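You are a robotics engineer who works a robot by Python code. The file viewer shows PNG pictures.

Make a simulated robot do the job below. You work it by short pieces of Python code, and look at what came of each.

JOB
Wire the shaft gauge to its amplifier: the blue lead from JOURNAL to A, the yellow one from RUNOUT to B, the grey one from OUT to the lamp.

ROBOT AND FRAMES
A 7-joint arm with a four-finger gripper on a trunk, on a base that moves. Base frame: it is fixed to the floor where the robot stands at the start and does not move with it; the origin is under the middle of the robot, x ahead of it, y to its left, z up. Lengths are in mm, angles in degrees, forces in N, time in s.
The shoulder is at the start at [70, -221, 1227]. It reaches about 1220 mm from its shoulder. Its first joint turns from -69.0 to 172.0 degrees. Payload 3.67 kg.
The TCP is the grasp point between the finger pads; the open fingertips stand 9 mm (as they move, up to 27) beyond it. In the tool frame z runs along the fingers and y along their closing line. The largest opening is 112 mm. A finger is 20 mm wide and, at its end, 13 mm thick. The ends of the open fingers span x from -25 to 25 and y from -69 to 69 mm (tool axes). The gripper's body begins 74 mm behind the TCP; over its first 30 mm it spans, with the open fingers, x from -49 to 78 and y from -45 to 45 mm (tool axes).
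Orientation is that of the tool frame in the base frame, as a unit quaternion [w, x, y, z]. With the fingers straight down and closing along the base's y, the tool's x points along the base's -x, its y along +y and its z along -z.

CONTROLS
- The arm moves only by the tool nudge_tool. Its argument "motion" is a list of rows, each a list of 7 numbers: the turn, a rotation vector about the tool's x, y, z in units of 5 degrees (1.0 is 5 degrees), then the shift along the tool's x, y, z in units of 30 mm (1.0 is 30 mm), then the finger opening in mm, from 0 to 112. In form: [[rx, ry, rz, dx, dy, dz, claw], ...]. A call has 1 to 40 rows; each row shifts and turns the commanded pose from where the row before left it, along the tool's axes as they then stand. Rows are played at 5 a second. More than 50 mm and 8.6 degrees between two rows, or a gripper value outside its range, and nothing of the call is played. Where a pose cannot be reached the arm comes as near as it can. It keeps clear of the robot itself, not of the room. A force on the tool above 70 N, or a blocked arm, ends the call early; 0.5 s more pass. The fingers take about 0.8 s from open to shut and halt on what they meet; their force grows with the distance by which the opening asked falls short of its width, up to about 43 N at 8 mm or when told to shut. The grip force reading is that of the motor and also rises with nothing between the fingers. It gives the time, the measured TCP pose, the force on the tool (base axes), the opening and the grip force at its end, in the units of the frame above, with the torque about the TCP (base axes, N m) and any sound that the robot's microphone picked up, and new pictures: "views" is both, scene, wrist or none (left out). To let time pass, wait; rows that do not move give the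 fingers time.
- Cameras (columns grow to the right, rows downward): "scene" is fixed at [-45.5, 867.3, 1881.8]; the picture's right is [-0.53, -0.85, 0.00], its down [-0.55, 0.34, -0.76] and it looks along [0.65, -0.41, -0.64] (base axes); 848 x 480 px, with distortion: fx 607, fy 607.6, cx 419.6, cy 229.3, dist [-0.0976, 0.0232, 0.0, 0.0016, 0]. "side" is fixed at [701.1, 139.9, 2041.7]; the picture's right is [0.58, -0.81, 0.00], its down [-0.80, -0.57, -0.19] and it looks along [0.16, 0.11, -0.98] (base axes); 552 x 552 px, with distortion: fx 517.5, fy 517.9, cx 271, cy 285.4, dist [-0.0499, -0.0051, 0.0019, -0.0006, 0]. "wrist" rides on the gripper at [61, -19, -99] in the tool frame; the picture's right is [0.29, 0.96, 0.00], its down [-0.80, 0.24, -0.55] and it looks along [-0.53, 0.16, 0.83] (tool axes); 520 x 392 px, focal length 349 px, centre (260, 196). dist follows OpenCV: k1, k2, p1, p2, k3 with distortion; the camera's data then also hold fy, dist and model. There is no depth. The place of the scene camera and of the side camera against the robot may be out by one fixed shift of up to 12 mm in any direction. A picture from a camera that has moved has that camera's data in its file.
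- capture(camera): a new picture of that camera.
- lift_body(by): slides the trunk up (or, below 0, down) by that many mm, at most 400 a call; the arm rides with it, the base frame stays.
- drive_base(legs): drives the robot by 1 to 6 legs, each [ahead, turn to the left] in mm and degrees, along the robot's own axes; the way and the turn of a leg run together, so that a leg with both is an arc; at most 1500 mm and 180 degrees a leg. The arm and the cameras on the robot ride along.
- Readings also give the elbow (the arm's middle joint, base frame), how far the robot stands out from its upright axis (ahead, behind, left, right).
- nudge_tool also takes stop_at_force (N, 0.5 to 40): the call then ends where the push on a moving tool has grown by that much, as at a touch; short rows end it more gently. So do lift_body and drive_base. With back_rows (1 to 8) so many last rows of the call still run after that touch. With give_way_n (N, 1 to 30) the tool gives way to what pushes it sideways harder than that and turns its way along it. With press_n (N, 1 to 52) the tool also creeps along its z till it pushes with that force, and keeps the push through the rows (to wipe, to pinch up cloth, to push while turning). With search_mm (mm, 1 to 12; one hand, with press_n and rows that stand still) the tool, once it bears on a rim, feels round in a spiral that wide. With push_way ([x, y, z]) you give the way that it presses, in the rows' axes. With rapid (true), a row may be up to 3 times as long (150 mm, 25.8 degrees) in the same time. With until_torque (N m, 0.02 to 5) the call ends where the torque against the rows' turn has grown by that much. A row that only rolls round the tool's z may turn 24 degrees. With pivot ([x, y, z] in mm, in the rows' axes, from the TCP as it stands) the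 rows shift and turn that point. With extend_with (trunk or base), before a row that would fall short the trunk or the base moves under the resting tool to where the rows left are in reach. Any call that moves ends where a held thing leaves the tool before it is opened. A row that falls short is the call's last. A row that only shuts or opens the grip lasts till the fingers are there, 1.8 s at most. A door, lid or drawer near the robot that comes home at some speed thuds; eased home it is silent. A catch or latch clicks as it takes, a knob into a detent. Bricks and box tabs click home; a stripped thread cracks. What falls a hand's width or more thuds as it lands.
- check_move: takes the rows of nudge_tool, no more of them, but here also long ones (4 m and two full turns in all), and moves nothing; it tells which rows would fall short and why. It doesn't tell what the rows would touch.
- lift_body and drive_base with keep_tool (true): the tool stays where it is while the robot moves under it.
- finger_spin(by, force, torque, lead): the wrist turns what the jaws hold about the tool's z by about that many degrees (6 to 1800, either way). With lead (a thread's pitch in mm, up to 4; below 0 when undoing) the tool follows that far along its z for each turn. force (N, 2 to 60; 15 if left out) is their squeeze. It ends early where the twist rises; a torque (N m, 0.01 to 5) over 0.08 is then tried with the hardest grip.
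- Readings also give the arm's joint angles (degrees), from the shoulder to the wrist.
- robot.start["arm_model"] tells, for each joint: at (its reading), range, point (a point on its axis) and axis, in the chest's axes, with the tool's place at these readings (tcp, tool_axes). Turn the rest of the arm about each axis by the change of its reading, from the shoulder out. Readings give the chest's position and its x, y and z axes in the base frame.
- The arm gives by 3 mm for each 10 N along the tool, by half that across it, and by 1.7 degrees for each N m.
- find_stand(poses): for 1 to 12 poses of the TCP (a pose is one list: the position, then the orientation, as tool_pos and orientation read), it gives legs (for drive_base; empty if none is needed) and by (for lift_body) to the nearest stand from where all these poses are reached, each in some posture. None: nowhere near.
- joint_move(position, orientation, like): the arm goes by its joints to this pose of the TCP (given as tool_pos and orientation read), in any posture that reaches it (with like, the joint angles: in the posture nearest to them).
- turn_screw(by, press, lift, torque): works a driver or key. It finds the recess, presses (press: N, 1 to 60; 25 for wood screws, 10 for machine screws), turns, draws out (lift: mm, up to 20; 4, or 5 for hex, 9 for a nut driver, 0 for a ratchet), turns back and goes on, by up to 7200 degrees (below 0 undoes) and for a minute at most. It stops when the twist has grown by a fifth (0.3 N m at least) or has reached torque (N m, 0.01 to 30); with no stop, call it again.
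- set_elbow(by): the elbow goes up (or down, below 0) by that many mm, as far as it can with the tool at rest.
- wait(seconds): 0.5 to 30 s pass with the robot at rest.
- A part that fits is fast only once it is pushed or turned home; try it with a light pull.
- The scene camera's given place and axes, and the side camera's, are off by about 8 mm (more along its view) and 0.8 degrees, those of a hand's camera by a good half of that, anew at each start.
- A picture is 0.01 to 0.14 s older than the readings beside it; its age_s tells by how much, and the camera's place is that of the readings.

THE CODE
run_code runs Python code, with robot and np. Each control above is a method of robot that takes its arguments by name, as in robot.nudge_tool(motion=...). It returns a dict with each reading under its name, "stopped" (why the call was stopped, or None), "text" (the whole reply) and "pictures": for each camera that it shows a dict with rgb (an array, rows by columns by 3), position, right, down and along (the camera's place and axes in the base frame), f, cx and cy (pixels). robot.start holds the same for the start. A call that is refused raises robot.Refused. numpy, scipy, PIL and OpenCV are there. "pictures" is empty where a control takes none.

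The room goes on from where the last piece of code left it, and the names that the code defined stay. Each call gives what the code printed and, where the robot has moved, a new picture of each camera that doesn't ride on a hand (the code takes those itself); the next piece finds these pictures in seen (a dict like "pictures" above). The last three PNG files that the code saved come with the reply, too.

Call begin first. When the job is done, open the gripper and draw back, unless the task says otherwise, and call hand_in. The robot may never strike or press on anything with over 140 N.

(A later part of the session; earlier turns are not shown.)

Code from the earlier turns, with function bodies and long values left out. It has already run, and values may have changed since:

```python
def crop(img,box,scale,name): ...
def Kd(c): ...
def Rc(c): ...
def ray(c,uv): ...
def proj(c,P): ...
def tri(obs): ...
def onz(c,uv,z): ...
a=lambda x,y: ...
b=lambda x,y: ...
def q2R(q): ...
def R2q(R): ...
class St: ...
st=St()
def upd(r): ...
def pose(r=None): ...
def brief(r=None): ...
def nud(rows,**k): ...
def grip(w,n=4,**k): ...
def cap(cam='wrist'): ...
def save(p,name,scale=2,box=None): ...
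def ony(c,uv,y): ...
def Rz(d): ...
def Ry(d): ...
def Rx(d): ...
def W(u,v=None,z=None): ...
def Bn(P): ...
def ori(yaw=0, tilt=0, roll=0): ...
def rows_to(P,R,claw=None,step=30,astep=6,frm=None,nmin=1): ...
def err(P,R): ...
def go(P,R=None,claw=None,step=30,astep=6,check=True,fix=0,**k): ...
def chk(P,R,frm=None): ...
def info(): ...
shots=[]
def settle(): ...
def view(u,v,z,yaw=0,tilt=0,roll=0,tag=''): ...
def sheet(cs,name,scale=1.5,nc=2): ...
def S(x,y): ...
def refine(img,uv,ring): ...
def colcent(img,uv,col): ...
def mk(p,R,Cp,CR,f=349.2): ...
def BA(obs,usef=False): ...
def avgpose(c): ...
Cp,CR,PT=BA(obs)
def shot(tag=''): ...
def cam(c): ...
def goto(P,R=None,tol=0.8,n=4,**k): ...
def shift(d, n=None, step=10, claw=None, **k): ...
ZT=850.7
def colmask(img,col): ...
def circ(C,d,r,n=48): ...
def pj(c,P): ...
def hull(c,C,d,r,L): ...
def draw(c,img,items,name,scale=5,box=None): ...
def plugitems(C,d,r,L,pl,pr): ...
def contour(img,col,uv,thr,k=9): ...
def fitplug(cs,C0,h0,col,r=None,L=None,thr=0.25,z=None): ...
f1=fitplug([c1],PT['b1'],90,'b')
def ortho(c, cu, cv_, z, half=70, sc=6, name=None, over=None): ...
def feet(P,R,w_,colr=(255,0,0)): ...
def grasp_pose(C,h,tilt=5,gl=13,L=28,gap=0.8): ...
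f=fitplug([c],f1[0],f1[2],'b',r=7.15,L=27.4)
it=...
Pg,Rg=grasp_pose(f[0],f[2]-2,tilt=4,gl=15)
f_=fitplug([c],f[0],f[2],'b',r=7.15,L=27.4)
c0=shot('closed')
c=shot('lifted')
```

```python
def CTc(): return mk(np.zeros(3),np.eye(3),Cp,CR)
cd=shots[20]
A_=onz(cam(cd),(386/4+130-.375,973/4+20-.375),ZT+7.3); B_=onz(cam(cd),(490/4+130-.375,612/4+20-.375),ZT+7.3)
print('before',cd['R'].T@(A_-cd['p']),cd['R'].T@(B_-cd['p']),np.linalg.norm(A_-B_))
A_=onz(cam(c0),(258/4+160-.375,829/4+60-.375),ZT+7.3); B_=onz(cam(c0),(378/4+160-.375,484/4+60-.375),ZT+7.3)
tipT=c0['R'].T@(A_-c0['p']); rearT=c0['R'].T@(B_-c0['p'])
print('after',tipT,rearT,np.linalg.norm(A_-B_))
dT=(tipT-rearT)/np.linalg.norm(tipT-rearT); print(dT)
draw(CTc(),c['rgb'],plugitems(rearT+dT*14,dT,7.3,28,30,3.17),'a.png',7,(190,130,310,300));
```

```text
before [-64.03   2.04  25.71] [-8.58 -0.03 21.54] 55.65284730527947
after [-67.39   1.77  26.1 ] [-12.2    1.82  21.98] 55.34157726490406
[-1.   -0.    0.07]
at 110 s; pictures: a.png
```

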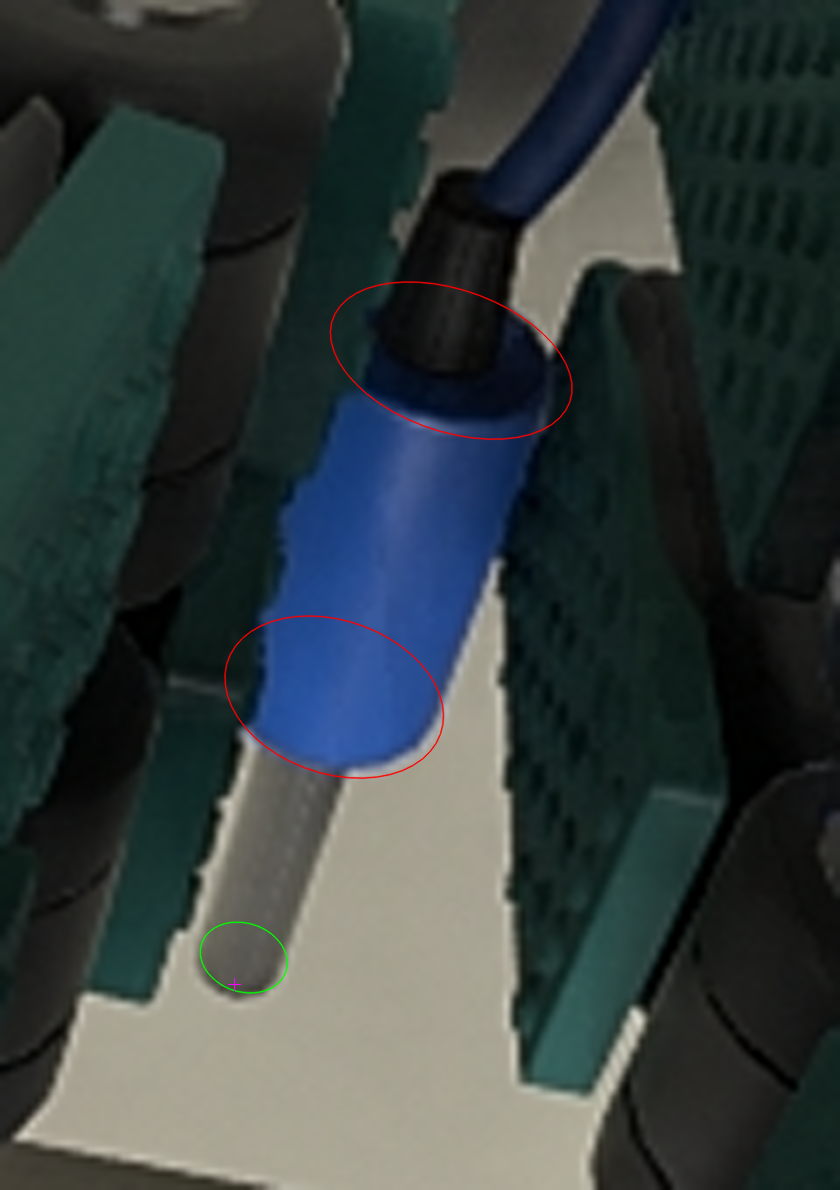

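```python
HN=0.5; NW=W(np.cos(np.radians(HN)),np.sin(np.radians(HN)),0)
class H: pass
h=H(); h.ball=tipT.copy(); h.d=dT.copy(); h.pr=3.17
def ins_R(h):
    # tool orientation which lays the held plug along the socket axis, pads upright
    a1=h.d/np.linalg.norm(h.d); b1=np.array([0,1.,0]); b1=b1-a1*(a1@b1); b1/=np.linalg.norm(b1)
    a2=NW; b2=np.cross([0,0,1.],NW)
    return np.array([a2,b2,np.cross(a2,b2)]).T@np.array([a1,b1,np.cross(a1,b1)])
def ins_P(h,hole,gap,R=None):
    R=ins_R(h) if R is None else R
    return hole-NW*(gap+h.pr)-R@h.ball
Ri=ins_R(h); print(Bn(ins_P(h,PT['JOU'],25)))
go(W(900,395,935),ori(80,4),step=12,astep=4,check=False)
go(ins_P(h,PT['JOU'],60)+[0,0,15],Ri,step=12,astep=5,check=False)
goto(ins_P(h,PT['JOU'],20),Ri,step=8); info()
c=shot('JOU')
it=[(circ(PT['JOU'],NW,3.6),(255,255,0),True),(circ(c['p']+c['R']@h.ball,NW,3.17),(0,255,0),True)]
draw(cam(c),c['rgb'],it,'a.png',5,(160,120,360,340));
```

```text
[1053.73  364.46  912.7 ]
goto 3 err [-0.59 -1.31 -1.7 ] [-0.04 -0.21  0.07]
bench [1059.32  365.81  914.4 ] F [ 0.22 -0.29 -0.7 ] w 15.3 gf 29.7 J [101.8, -4.5, 62.8, 74.4, -73.9, -65.6, 72.0] elb [ 863.49  -45.66 1310.7 ] None
shot 23 JOU
at 119 s; pictures: scene, side, a.png
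```

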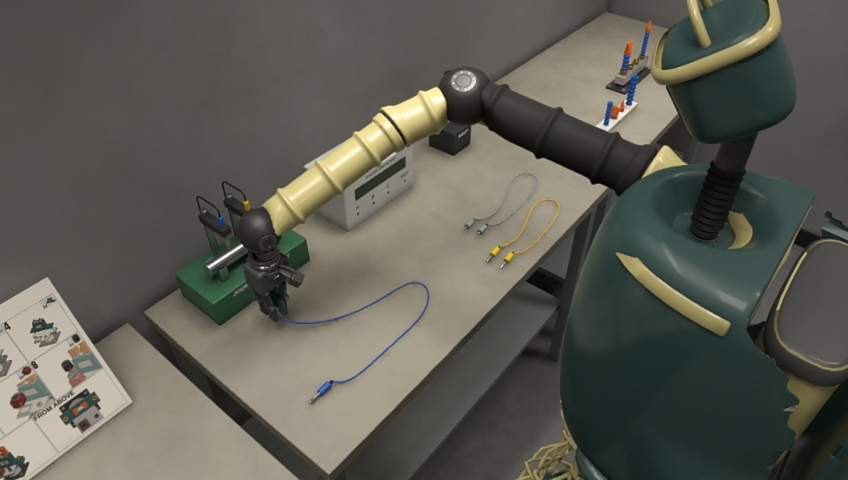

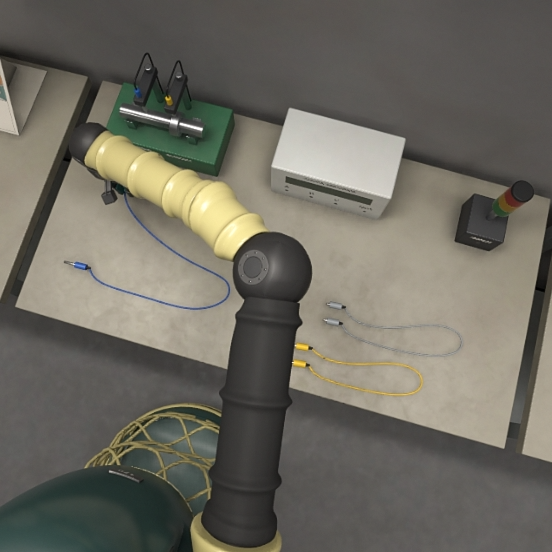

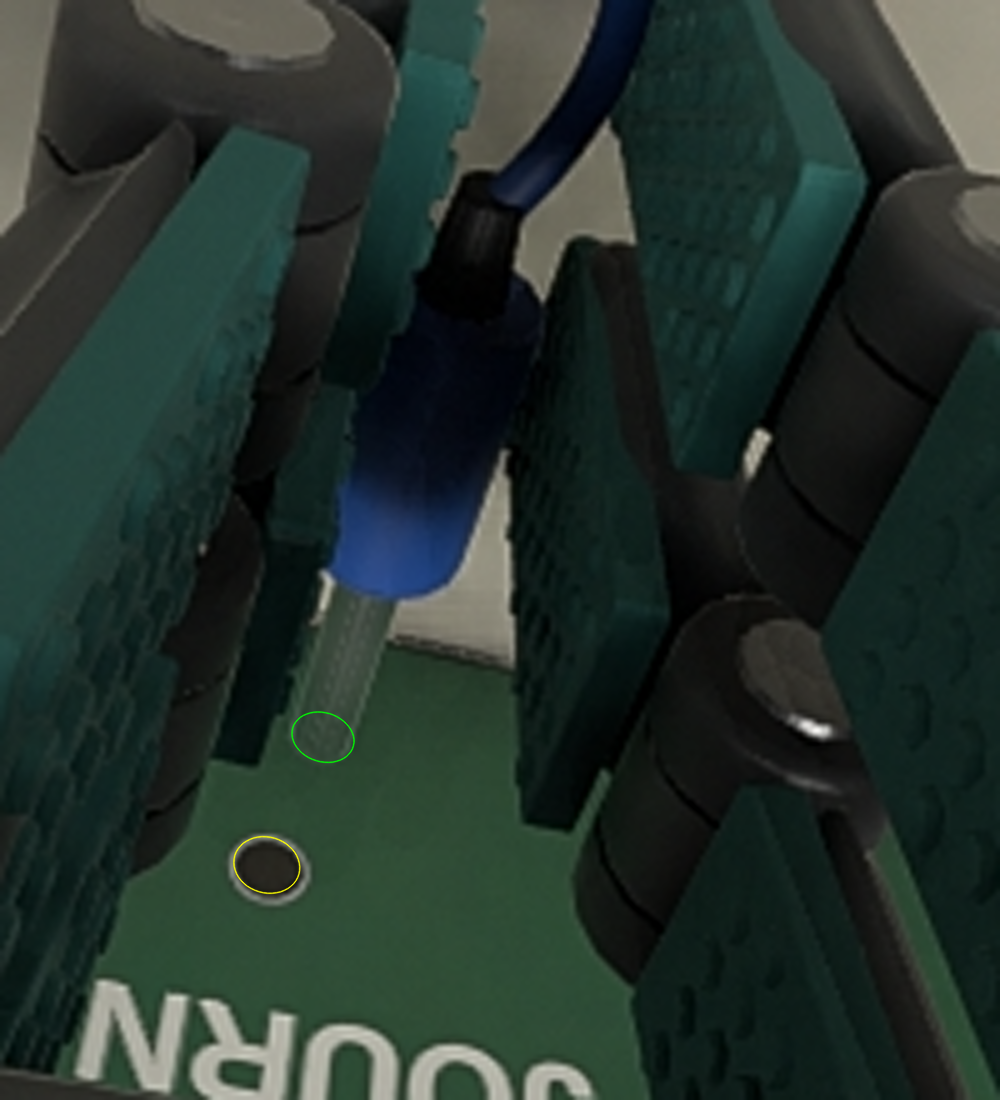

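```python
def holeobs(c,P0,ring):
    cc=cam(c); uv0=pj(cc,P0)[0]; uv,ax=refine(c['rgb'],uv0,ring)
    o,v=ray(cc,uv); P=o+v*((P0-o)@NW)/(v@NW); return P,uv,ax
def tiperr(c,h,P): return Bn(P-(c['p']+c['R']@h.ball))
P,uv,ax=holeobs(c,PT['JOU'],True); print(Bn(P),ax,tiperr(c,h,P))
T=ins_P(h,P,8)
for i in range(7):
    e,ea=err(T,Ri); p,Rm=pose()
    g=1 if i==0 else 0.6
    r=nud([[*(Rm.T@ea*g/5/3),*(Rm.T@e*g/30/3),st.claw]]*3+[[0,0,0,0,0,0,st.claw]]*2)
    print('cmd',Bn(e*g),'moved',Bn(pose()[0]-p),'err',Bn(err(T,Ri)[0]),r['chest position'],r['joint angles'])
c=shot('JOU'); P,uv,ax=holeobs(c,PT['JOU'],True); print(Bn(P),ax,tiperr(c,h,P))
it=[(circ(P,NW,3.6),(255,255,0),True),(circ(c['p']+c['R']@h.ball,NW,3.17),(0,255,0),True)]
draw(cam(c),c['rgb'],it,'a.png',8,(190,210,290,320));
```

```text
[1151.02  367.45  892.26] [7.51 6.2 ] [22.71 -0.66  0.  ]
cmd [11.41 -0.89 -1.14] moved [12.16 -1.56 -3.3 ] err [-0.75  0.67  2.16] [236.9, 201.5, 1220.9] [101.5, -5.1, 62.4, 72.4, -73.6, -65.9, 70.7]
cmd [-0.45  0.4   1.3 ] moved [-1.75  1.66  2.2 ] err [ 1.   -1.   -0.04] [237.0, 201.6, 1220.9] [101.6, -5.2, 62.4, 72.4, -73.5, -66.0, 70.7]
cmd [ 0.6  -0.6  -0.02] moved [ 0.   -2.44  1.1 ] err [ 1.    1.44 -1.14] [236.8, 201.6, 1220.9] [101.5, -4.9, 62.6, 72.5, -73.2, -65.8, 70.5]
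cmd [ 0.6   0.86 -0.68] moved [ 1.4  1.  -1.4] err [-0.41  0.44  0.26] [236.9, 201.6, 1220.9] [101.4, -5.0, 62.6, 72.2, -73.2, -65.9, 70.3]
cmd [-0.24  0.27  0.16] moved [-0.54 -0.03  0.7 ] err [ 0.13  0.47 -0.44] [236.9, 201.6, 1220.9] [101.7, -5.0, 62.4, 72.6, -73.5, -65.6, 70.7]
cmd [ 0.08  0.28 -0.26] moved [-0.09  0.03  0.  ] err [ 0.23  0.44 -0.44] [236.9, 201.6, 1220.9] [101.7, -5.0, 62.3, 72.6, -73.5, -65.6, 70.7]
cmd [ 0.14  0.26 -0.26] moved [ 1.07  1.85 -0.9 ] err [-0.84 -1.42  0.46] [236.9, 201.6, 1220.9] [101.6, -5.1, 62.3, 72.5, -73.5, -65.5, 70.7]
shot 24 JOU
[1151.02  367.05  891.46] [7.82 6.21] [11.14 -1.33  0.26]
at 126 s; pictures: scene, side, a.png
```

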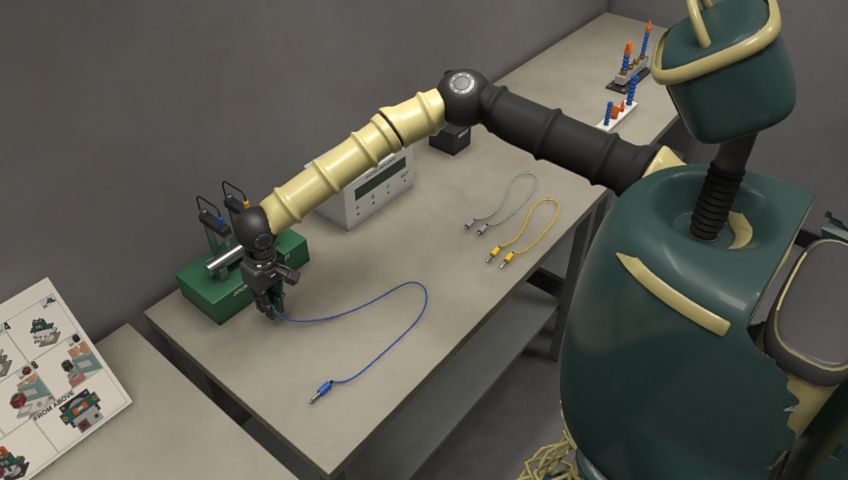

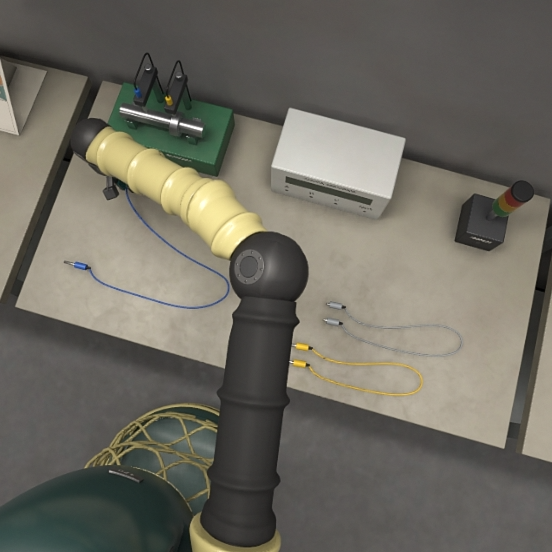

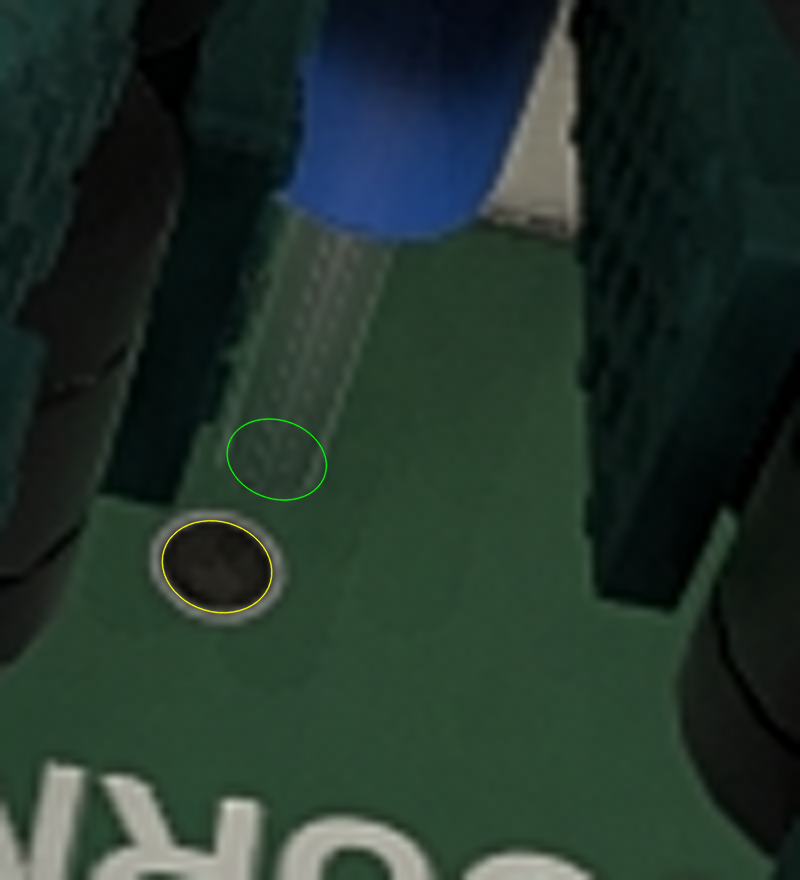

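```python
def look(h,P0,ring,name='a.png',fit=True):
    c=shot(); 
    if fit: P,uv,ax=holeobs(c,P0,ring); e=tiperr(c,h,P); print('hole',Bn(P),ax,'tip->hole',e)
    else: P=P0; e=tiperr(c,h,P); print('by pose tip->hole',e)
    it=[(circ(P,NW,3.6),(255,255,0),True),(circ(c['p']+c['R']@h.ball,NW,h.pr),(0,255,0),True)]
    draw(cam(c),np.clip(255*(c['rgb']/255.)**0.7,0,255).astype(np.uint8),it,name,6,(180,130,320,320)); return e
def adv(d,step=1,F=6,**k):
    n=max(1,int(np.ceil(abs(d)/step))); p,R=pose(); dt=R.T@NW*d/n/30
    r=nud([[0,0,0,*dt,st.claw]]*n,stop_at_force=F,**k); info(); return r
shift([2,-1.3,0.25],n=2); settle()
e=look(h,PT['JOU'],True)
```

```text
shot 25 
hole [1151.03  366.1   890.91] [7.85 6.18] tip->hole [ 9.19 -0.18 -0.14]
at 128 s; pictures: scene, side, a.png
```

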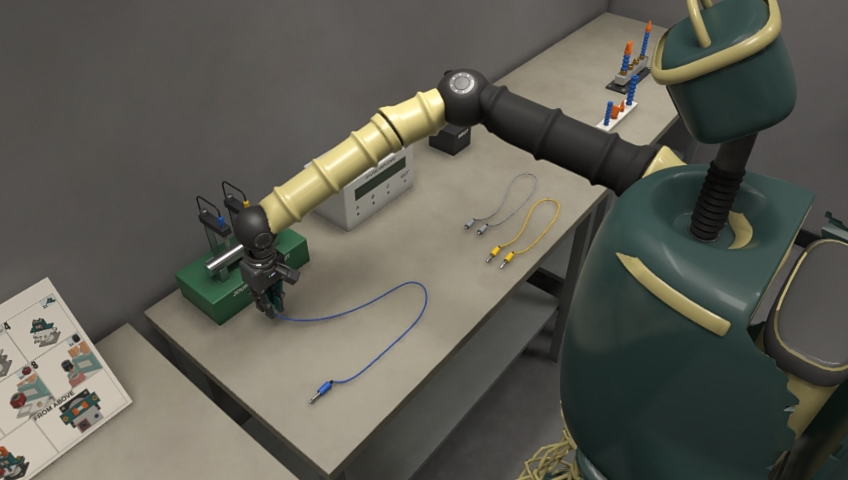

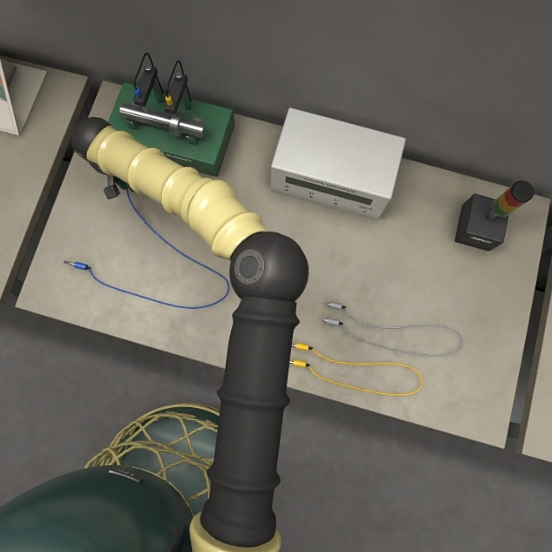

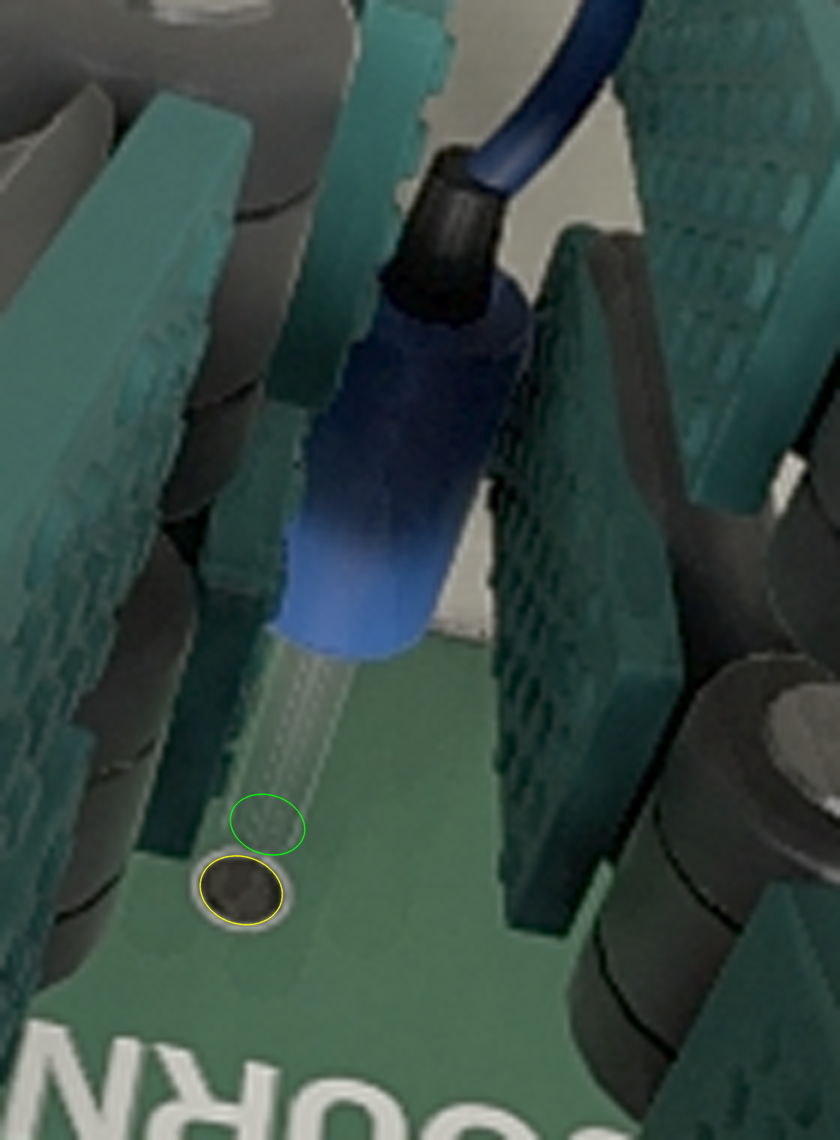

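```python
r=adv(16,step=0.8,F=5); print(r['text'])
e=look(h,PT['JOU'],True,fit=False)
```

```text
bench [1087.99  364.88  911.7 ] F [-0.93  1.59 -1.5 ] w 14.7 gf 30.6 J [100.5, -5.5, 62.8, 69.3, -73.2, -66.5, 68.0] elb [ 864.22  -35.02 1299.3 ] None
time: 132.0
tool_pos: [908.7, 700.8, 911.7]
orientation: [0.037, -0.172, 0.984, 0.008]
ft_force: [-1.4, 1.2, -1.5]
moment: [0.0, 0.12, 0.09]
grip_width: 14.7
grip_force: 30.6
joint angles: [100.5, -5.5, 62.8, 69.3, -73.2, -66.5, 68.0]
elbow: [828.1, 249.7, 1299.3]
joints allow a turn about the tool's z of: [110.0, -240.0]
trunk travel left (down, up): [-673.0, 167.0]
robot x, y, heading: [237.6, 201.7, 18.2]
stands out: [838.0, 280.0, 327.0, 300.0]
chest position: [236.9, 201.7, 1221.1]
chest axes: [[0.9506, 0.3103, -0.0003], [-0.3103, 0.9506, -0.0001], [0.0002, 0.0001, 1.0]]
shot 26 
by pose tip->hole [-6.48 -0.66  1.46]
at 132 s; pictures: scene, side, a.png
```

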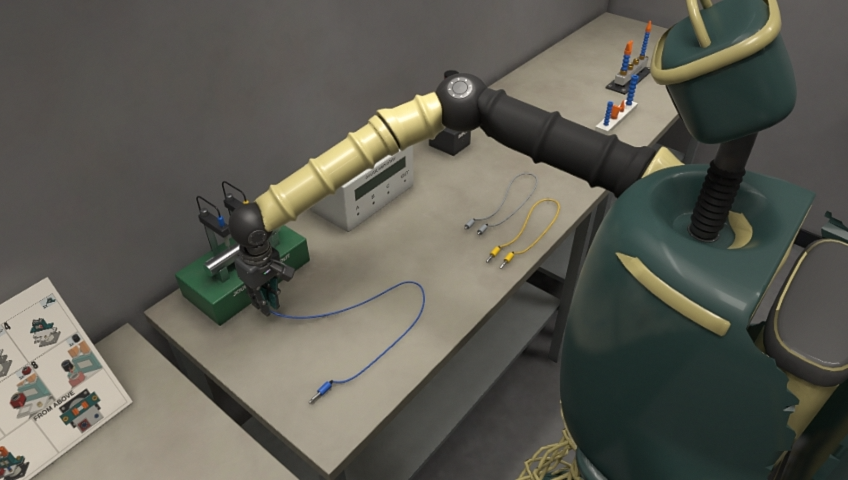

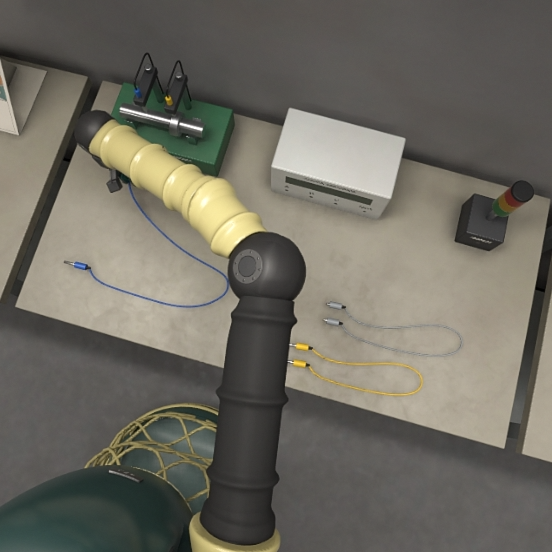

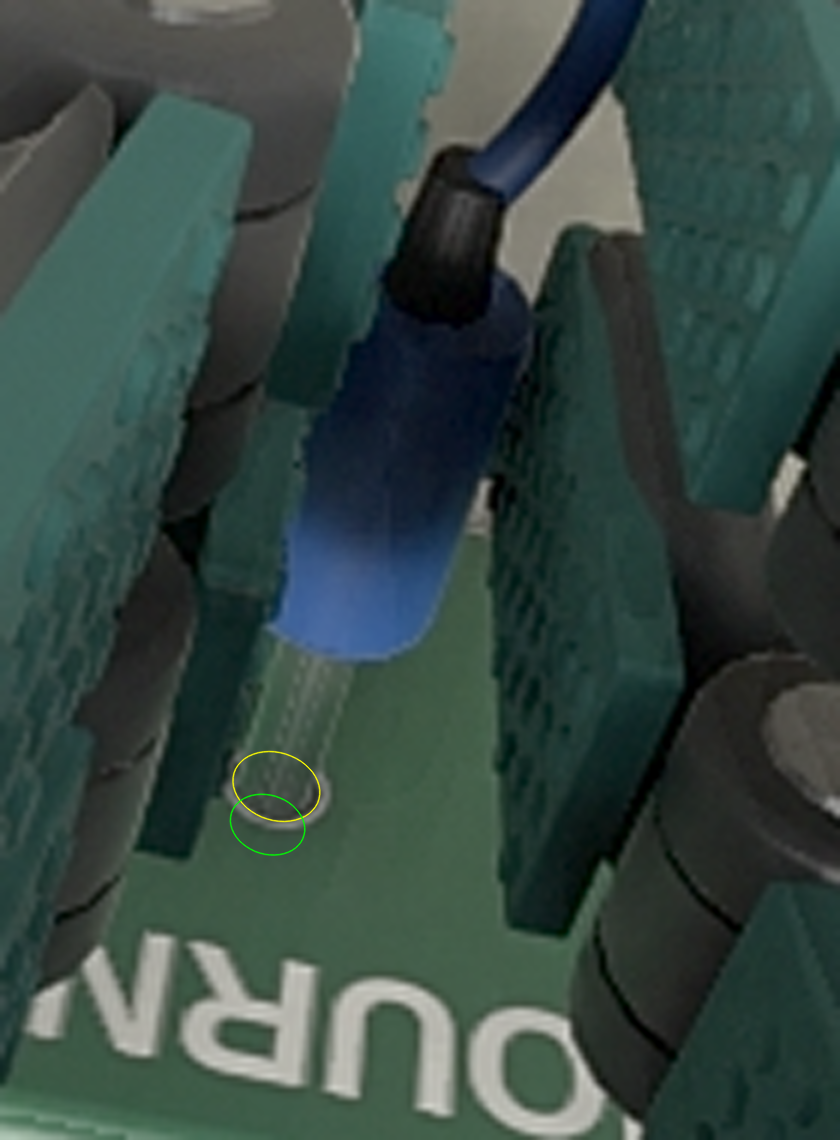

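```python
def Fm():
    r=settle(); f=Bn(r.get('mean force',r['ft_force'])); print('  meanF',f,'M',Bn(r['moment']),'u',Bn(r['tool_pos'])); return f
shift([0,0.2,-0.2]); Fm()
for i in range(3):
    r=adv(6,step=1,F=10); 
    if 'sound' in r['text'] or 'click' in r['text']: print(r['text'])
    Fm()
    if r['stopped']: break
e=look(h,PT['JOU'],True,fit=False)
```

```text
meanF [-0.9   1.67 -1.58] M [0.01 0.12 0.07] u [1087.99  364.88  911.7 ]
bench [1093.43  365.    911.4 ] F [-3.16 -2.08  0.4 ] w 14.7 gf 29.7 J [100.3, -5.9, 62.6, 68.1, -72.9, -66.7, 67.5] elb [ 864.53  -32.9  1295.7 ] None
  meanF [-4.38 -0.59  0.58] M [-0.02  0.04 -0.06] u [1093.4   364.91  911.4 ]
bench [1098.71  364.66  912.2 ] F [-5.28  0.03  0.7 ] w 14.7 gf 30.2 J [100.1, -6.1, 62.6, 67.0, -72.6, -66.8, 66.6] elb [ 864.75  -32.87 1294.1 ] None
  meanF [-4.49  0.12  0.39] M [-0.03  0.07  0.04] u [1098.74  364.75  912.2 ]
bench [1102.73  364.96  911.2 ] F [-7.84  0.28 -0.2 ] w 14.7 gf 29.9 J [99.9, -6.4, 62.6, 66.1, -72.2, -67.1, 65.7] elb [ 861.43  -30.24 1294.6 ] None
  meanF [-9.06  0.03  0.31] M [-0.01  0.18  0.03] u [1102.82  364.93  911.2 ]
shot 27 
by pose tip->hole [-20.95  -0.74   1.7 ]
at 139 s; pictures: scene, side, a.png
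```

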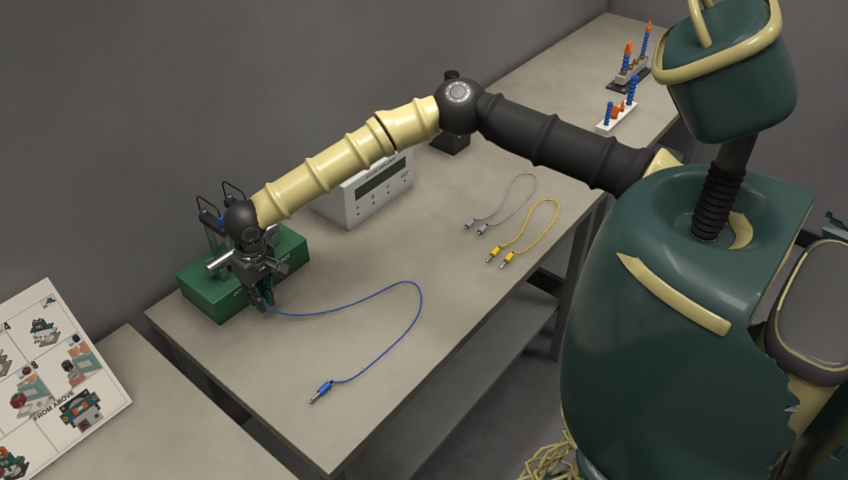

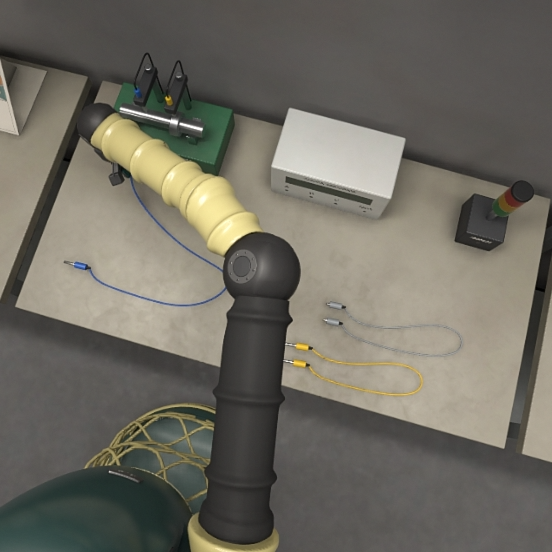

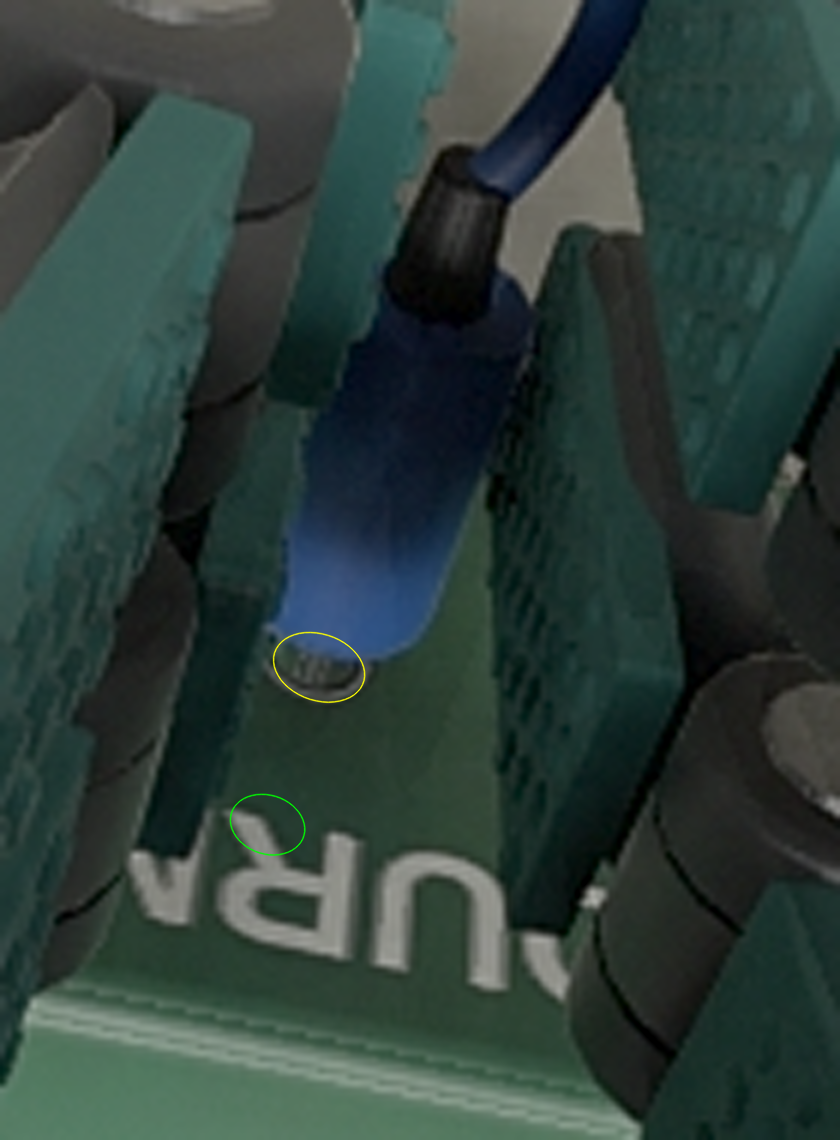

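```python
def extra(r):
    known=('time','tool_pos','orientation','ft_force','mean force','moment','grip_width','grip_force','joint angles','elbow','joints allow','trunk','robot x','stands out','chest')
    L=[l for l in r['text'].split('\n') if not l.startswith(known)]
    if L: print('  >>',L)
def pushsteps(n,d=2,Fmax=22):
    for i in range(n):
        p,R=pose(); dt=R.T@NW*d/2/30
        r=nud([[0,0,0,*dt,st.claw]]*2+[[0,0,0,0,0,0,st.claw]]*3); extra(r)
        f=Bn(r['mean force']); print(i,'u',Bn(r['tool_pos']),'F',f,'M',Bn(r['moment']),'w',r['grip_width'])
        if -f[0]>Fmax or r['stopped']: break
pushsteps(6,1.5,20)
e=look(h,PT['JOU'],True,fit=False)
```

```text
0 u [1106.97  364.97  911.4 ] F [-9.58 -2.02  1.93] M [-0.06  0.   -0.12] w 14.7
1 u [1108.2   365.18  912.9 ] F [-8.82 -0.8   0.36] M [-0.    0.18 -0.05] w 14.7
2 u [1108.67  365.02  911.4 ] F [-9.08 -0.79  0.01] M [-0.04  0.19 -0.06] w 14.7
3 u [1109.49  364.63  912.1 ] F [-8.93  0.12 -0.14] M [ 0.03  0.17 -0.01] w 14.7
  >> ['heard: snap']
4 u [1110.7   365.37  911.  ] F [-9.39 -0.63  2.21] M [-0.04  0.07 -0.11] w 14.7
5 u [1110.73  365.47  911.1 ] F [-12.25  -1.94   2.71] M [-0.03  0.12 -0.11] w 14.7
shot 28 
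by pose tip->hole [-29.34  -1.04   1.14]
at 146 s; pictures: scene, side, a.png
```

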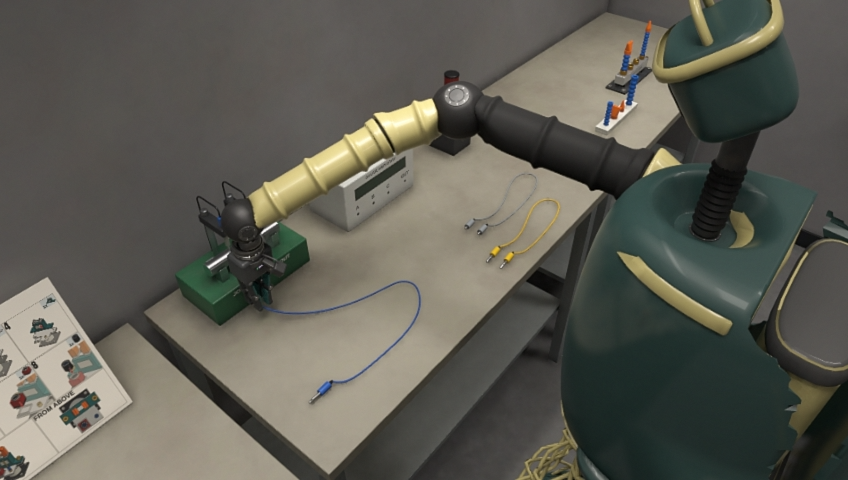

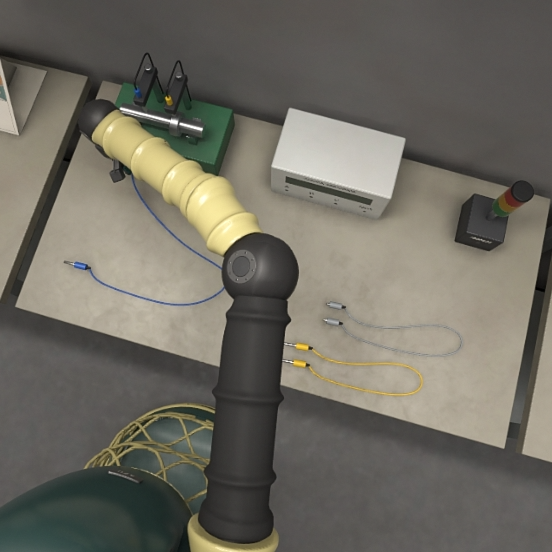

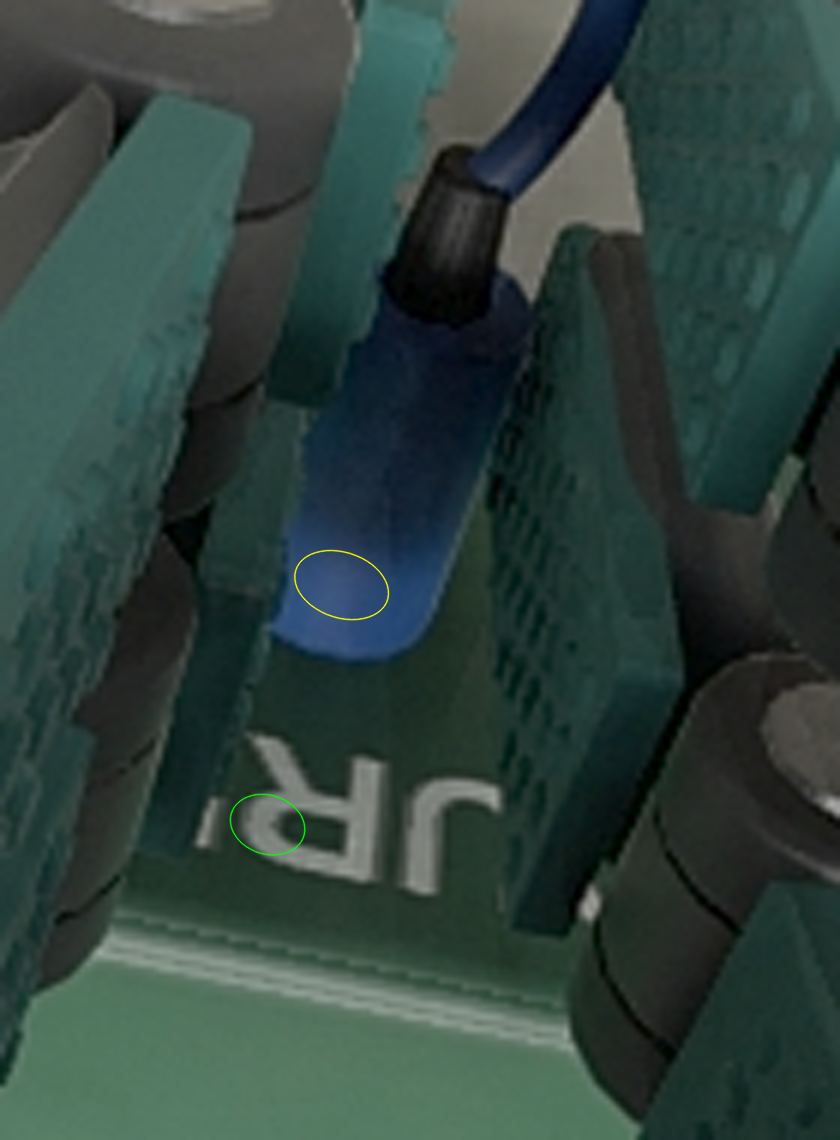

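```python
pushsteps(1,1.2,20)
def relax(target=0,n=6):
    for i in range(n):
        f=Bn(st.r.get('mean force',st.r['ft_force']))
        d=np.array([f[0]-target,f[1],f[2]])*np.array([0.2,0.12,0.12])
        if abs(f[0]-target)<1 and i: break
        p,R=pose(); dt=R.T@W(d)/2/30
        r=nud([[0,0,0,*dt,st.claw]]*2+[[0,0,0,0,0,0,st.claw]]*3); extra(r)
        print(' relax',d,'u',Bn(r['tool_pos']),'F',Bn(r['mean force']))
relax(2.5)
c=shot('pull'); a1=c['rgb'][130:320,180:320]
relax(0)
r=nud([[0,0,0,0,0,0,w_] for w_ in (10,16,22,28,34,34)]); extra(r)
c=shot('open'); a2=c['rgb'][130:320,180:320]
save(np.clip(255*(np.hstack([shots[28]['rgb'][130:320,180:320],a1,a2])/255.)**.7,0,255).astype(np.uint8),'a.png',4)
```

```text
0 u [1110.77  365.56  911.2 ] F [-16.63  -2.03   2.71] M [-0.02  0.18 -0.08] w 14.7
 relax [-3.83 -0.24  0.33] u [1110.7   365.37  911.  ] F [-6.2   0.9   0.67]
 relax [-1.74  0.11  0.08] u [1110.64  365.18  910.8 ] F [-1.02  2.9  -0.42]
 relax [-0.7   0.35 -0.05] u [1110.64  365.18  910.8 ] F [ 1.06  2.98 -0.11]
 relax [-0.29  0.36 -0.01] u [1110.57  365.31  910.7 ] F [2.23 0.64 0.18]
shot 29 pull
 relax [0.45 0.08 0.02] u [1110.57  365.31  910.7 ] F [ 2.14  0.73 -0.31]
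 relax [ 0.43  0.09 -0.04] u [1110.55  365.53  910.7 ] F [ 0.98 -0.97  0.23]
shot 30 open
at 155 s; pictures: scene, side, a.png
```

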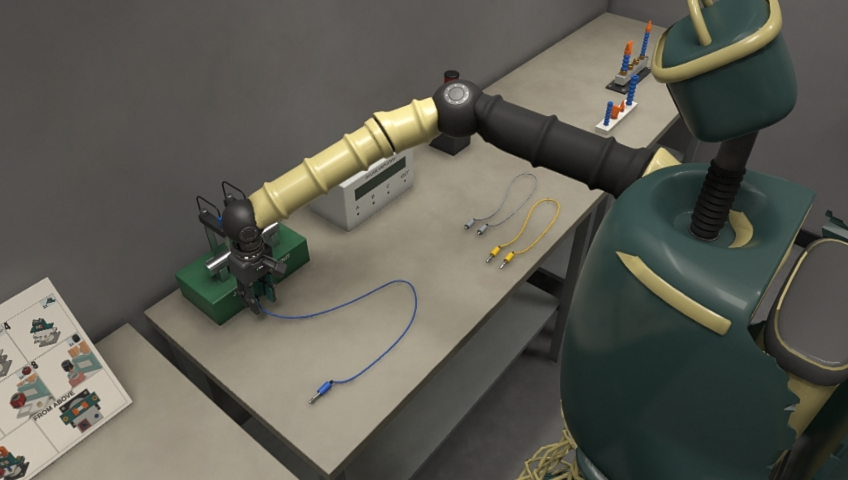

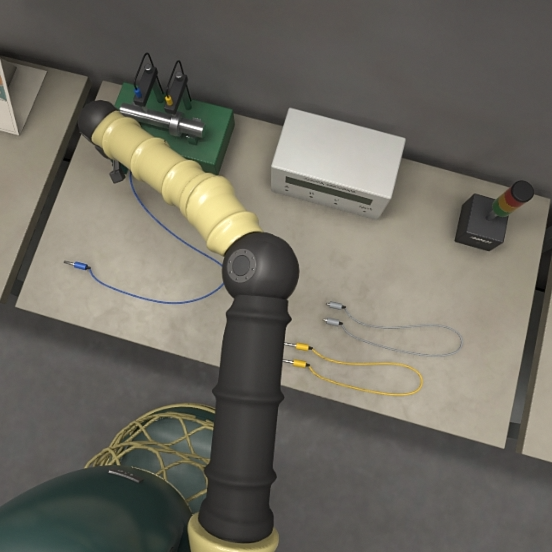

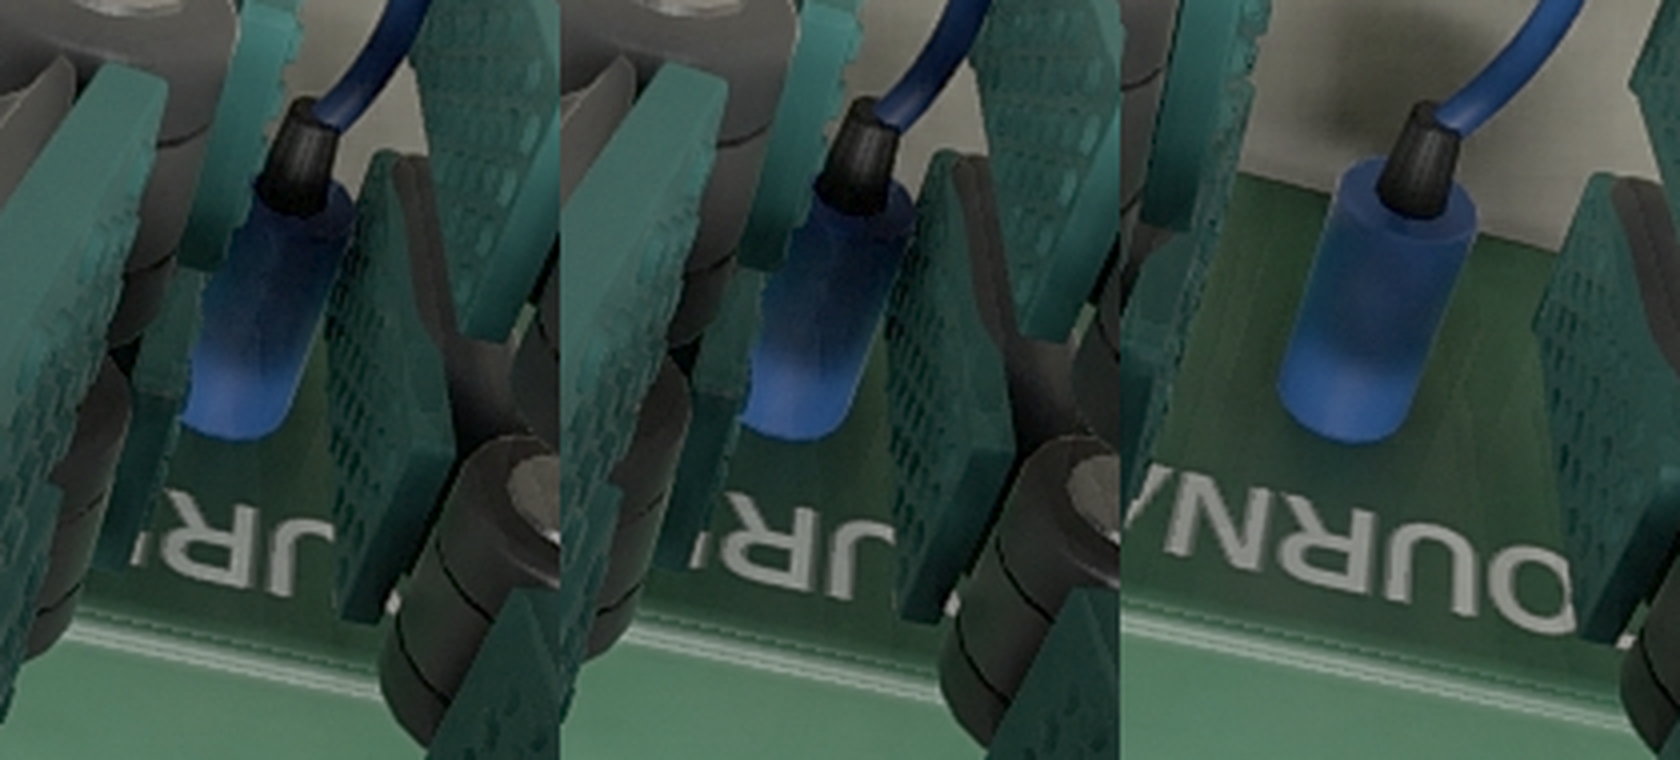

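```python
shift([-4,0,30],step=6); shift([-50,0,30],step=15)
go(W(900,400,960),ori(70,5),step=25,check=False)
go(W(840,395,915),ori(90,5),claw=80,step=20,check=False); settle()
c=shot('b2'); f=fitplug([c],PT['b2'],92,'b',r=7.15,L=27.4)
Pg,Rg=grasp_pose(f[0],f[2],tilt=5.5,gl=15)
ortho(c,840,400,ZT+2.5,name='a.png',over=feet(Pg,Rg,56));
```

```text
shot 31 b2
plug [847.46 421.59 857.85] head 92.28 r 7.15 L 27.4 rms 0.17
at 163 s; pictures: scene, side, a.png
```

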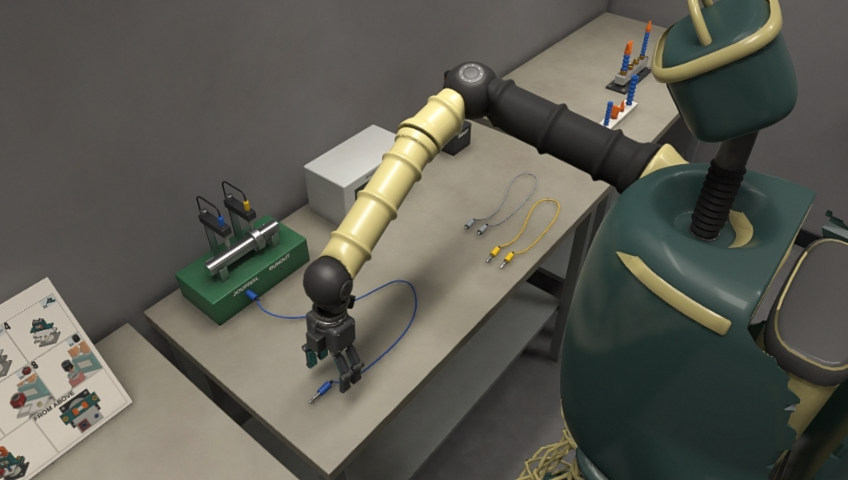

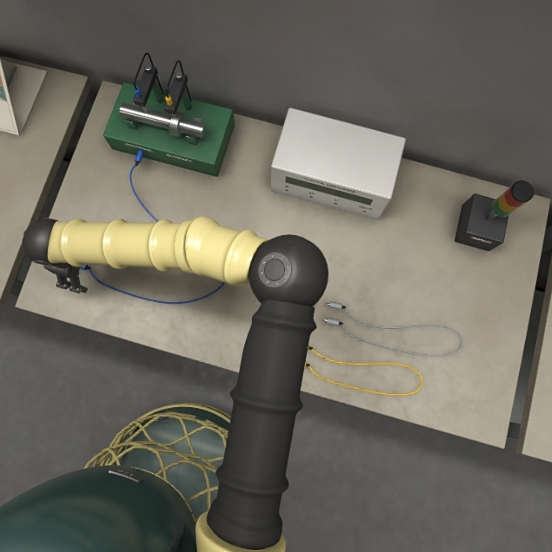

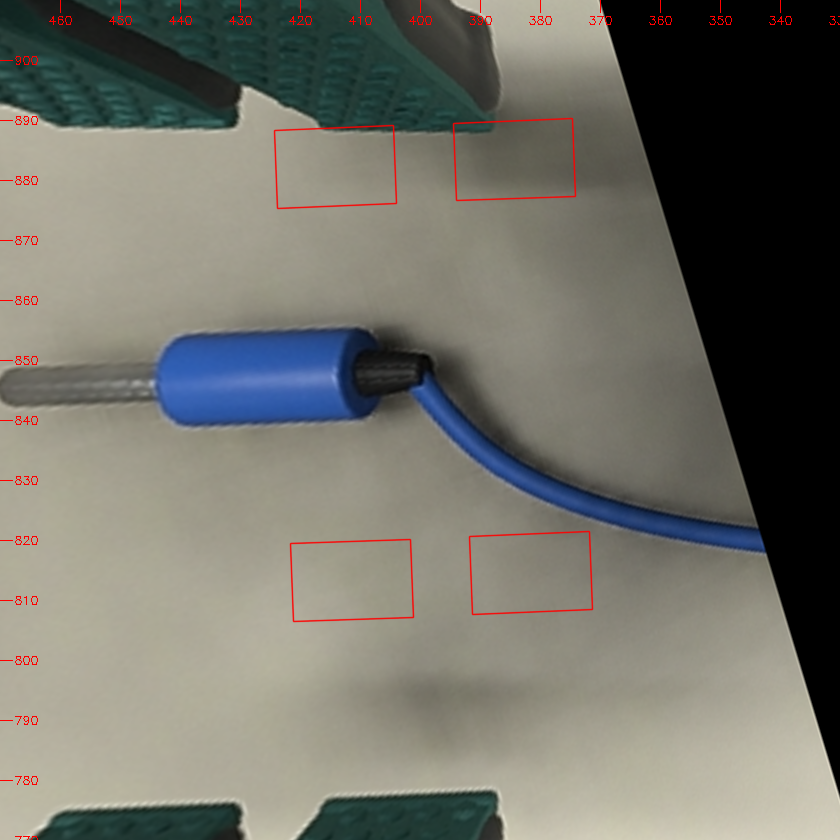

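```python
def near(P,R,claw=None,step=8,n=2,tol=1.2):
    r=go(P,R,claw=claw,step=step,check=False)
    for i in range(n):
        e,ea=err(P,R)
        if np.linalg.norm(e)<tol and np.linalg.norm(ea)<0.5: break
        p,Rm=pose(); g=0.6
        r=nud([[*(Rm.T@ea*g/5),*(Rm.T@e*g/30),st.claw],[0,0,0,0,0,0,st.claw]])
    print('near',Bn(err(P,R)[0]),err(P,R)[1]); return r
near(Pg+[0,0,15],Rg,claw=58)
near(Pg+[0,0,0.7],Rg,step=2); info()
r=nud([[0,0,0,0,0,0,w_] for w_ in (54,50,46,42,38,34,30,26,22,18,18,18)]); extra(r); info()
c0=shot('swept')
r=grip(30,3); c=shot('open'); f=fitplug([c],f[0],f[2],'b',r=7.15,L=27.4); print(c['R'].T@(f[0]-c['p']))
save(np.hstack([c0['rgb'][60:320,160:360],c['rgb'][60:320,160:360]]),'a.png',4)
```

```text
near [-0.88 -0.52  0.97] [0.12 0.14 0.26]
near [-0.44 -0.47  1.37] [ 0.29  0.03 -0.25]
bench [848.95 395.8  879.6 ] F [ 0.03  0.09 -0.2 ] w 58.1 gf 0.1 J [98.6, -2.2, 67.6, 99.1, -85.1, -61.1, 5.0] elb [ 871.3  -65.3 1291. ] None
bench [849.01 395.35 879.9 ] F [ 0.09 -0.03 -0.1 ] w 18.2 gf 0.2 J [98.5, -2.0, 68.0, 99.2, -85.1, -61.3, 5.0] elb [ 873.56  -66.72 1287.8 ] None
shot 32 swept
shot 33 open
plug [844.34 428.55 857.85] head 108.92 r 7.15 L 27.4 rms 0.27
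[-30.65   3.27  25.02]
at 174 s; pictures: scene, side, a.png
```

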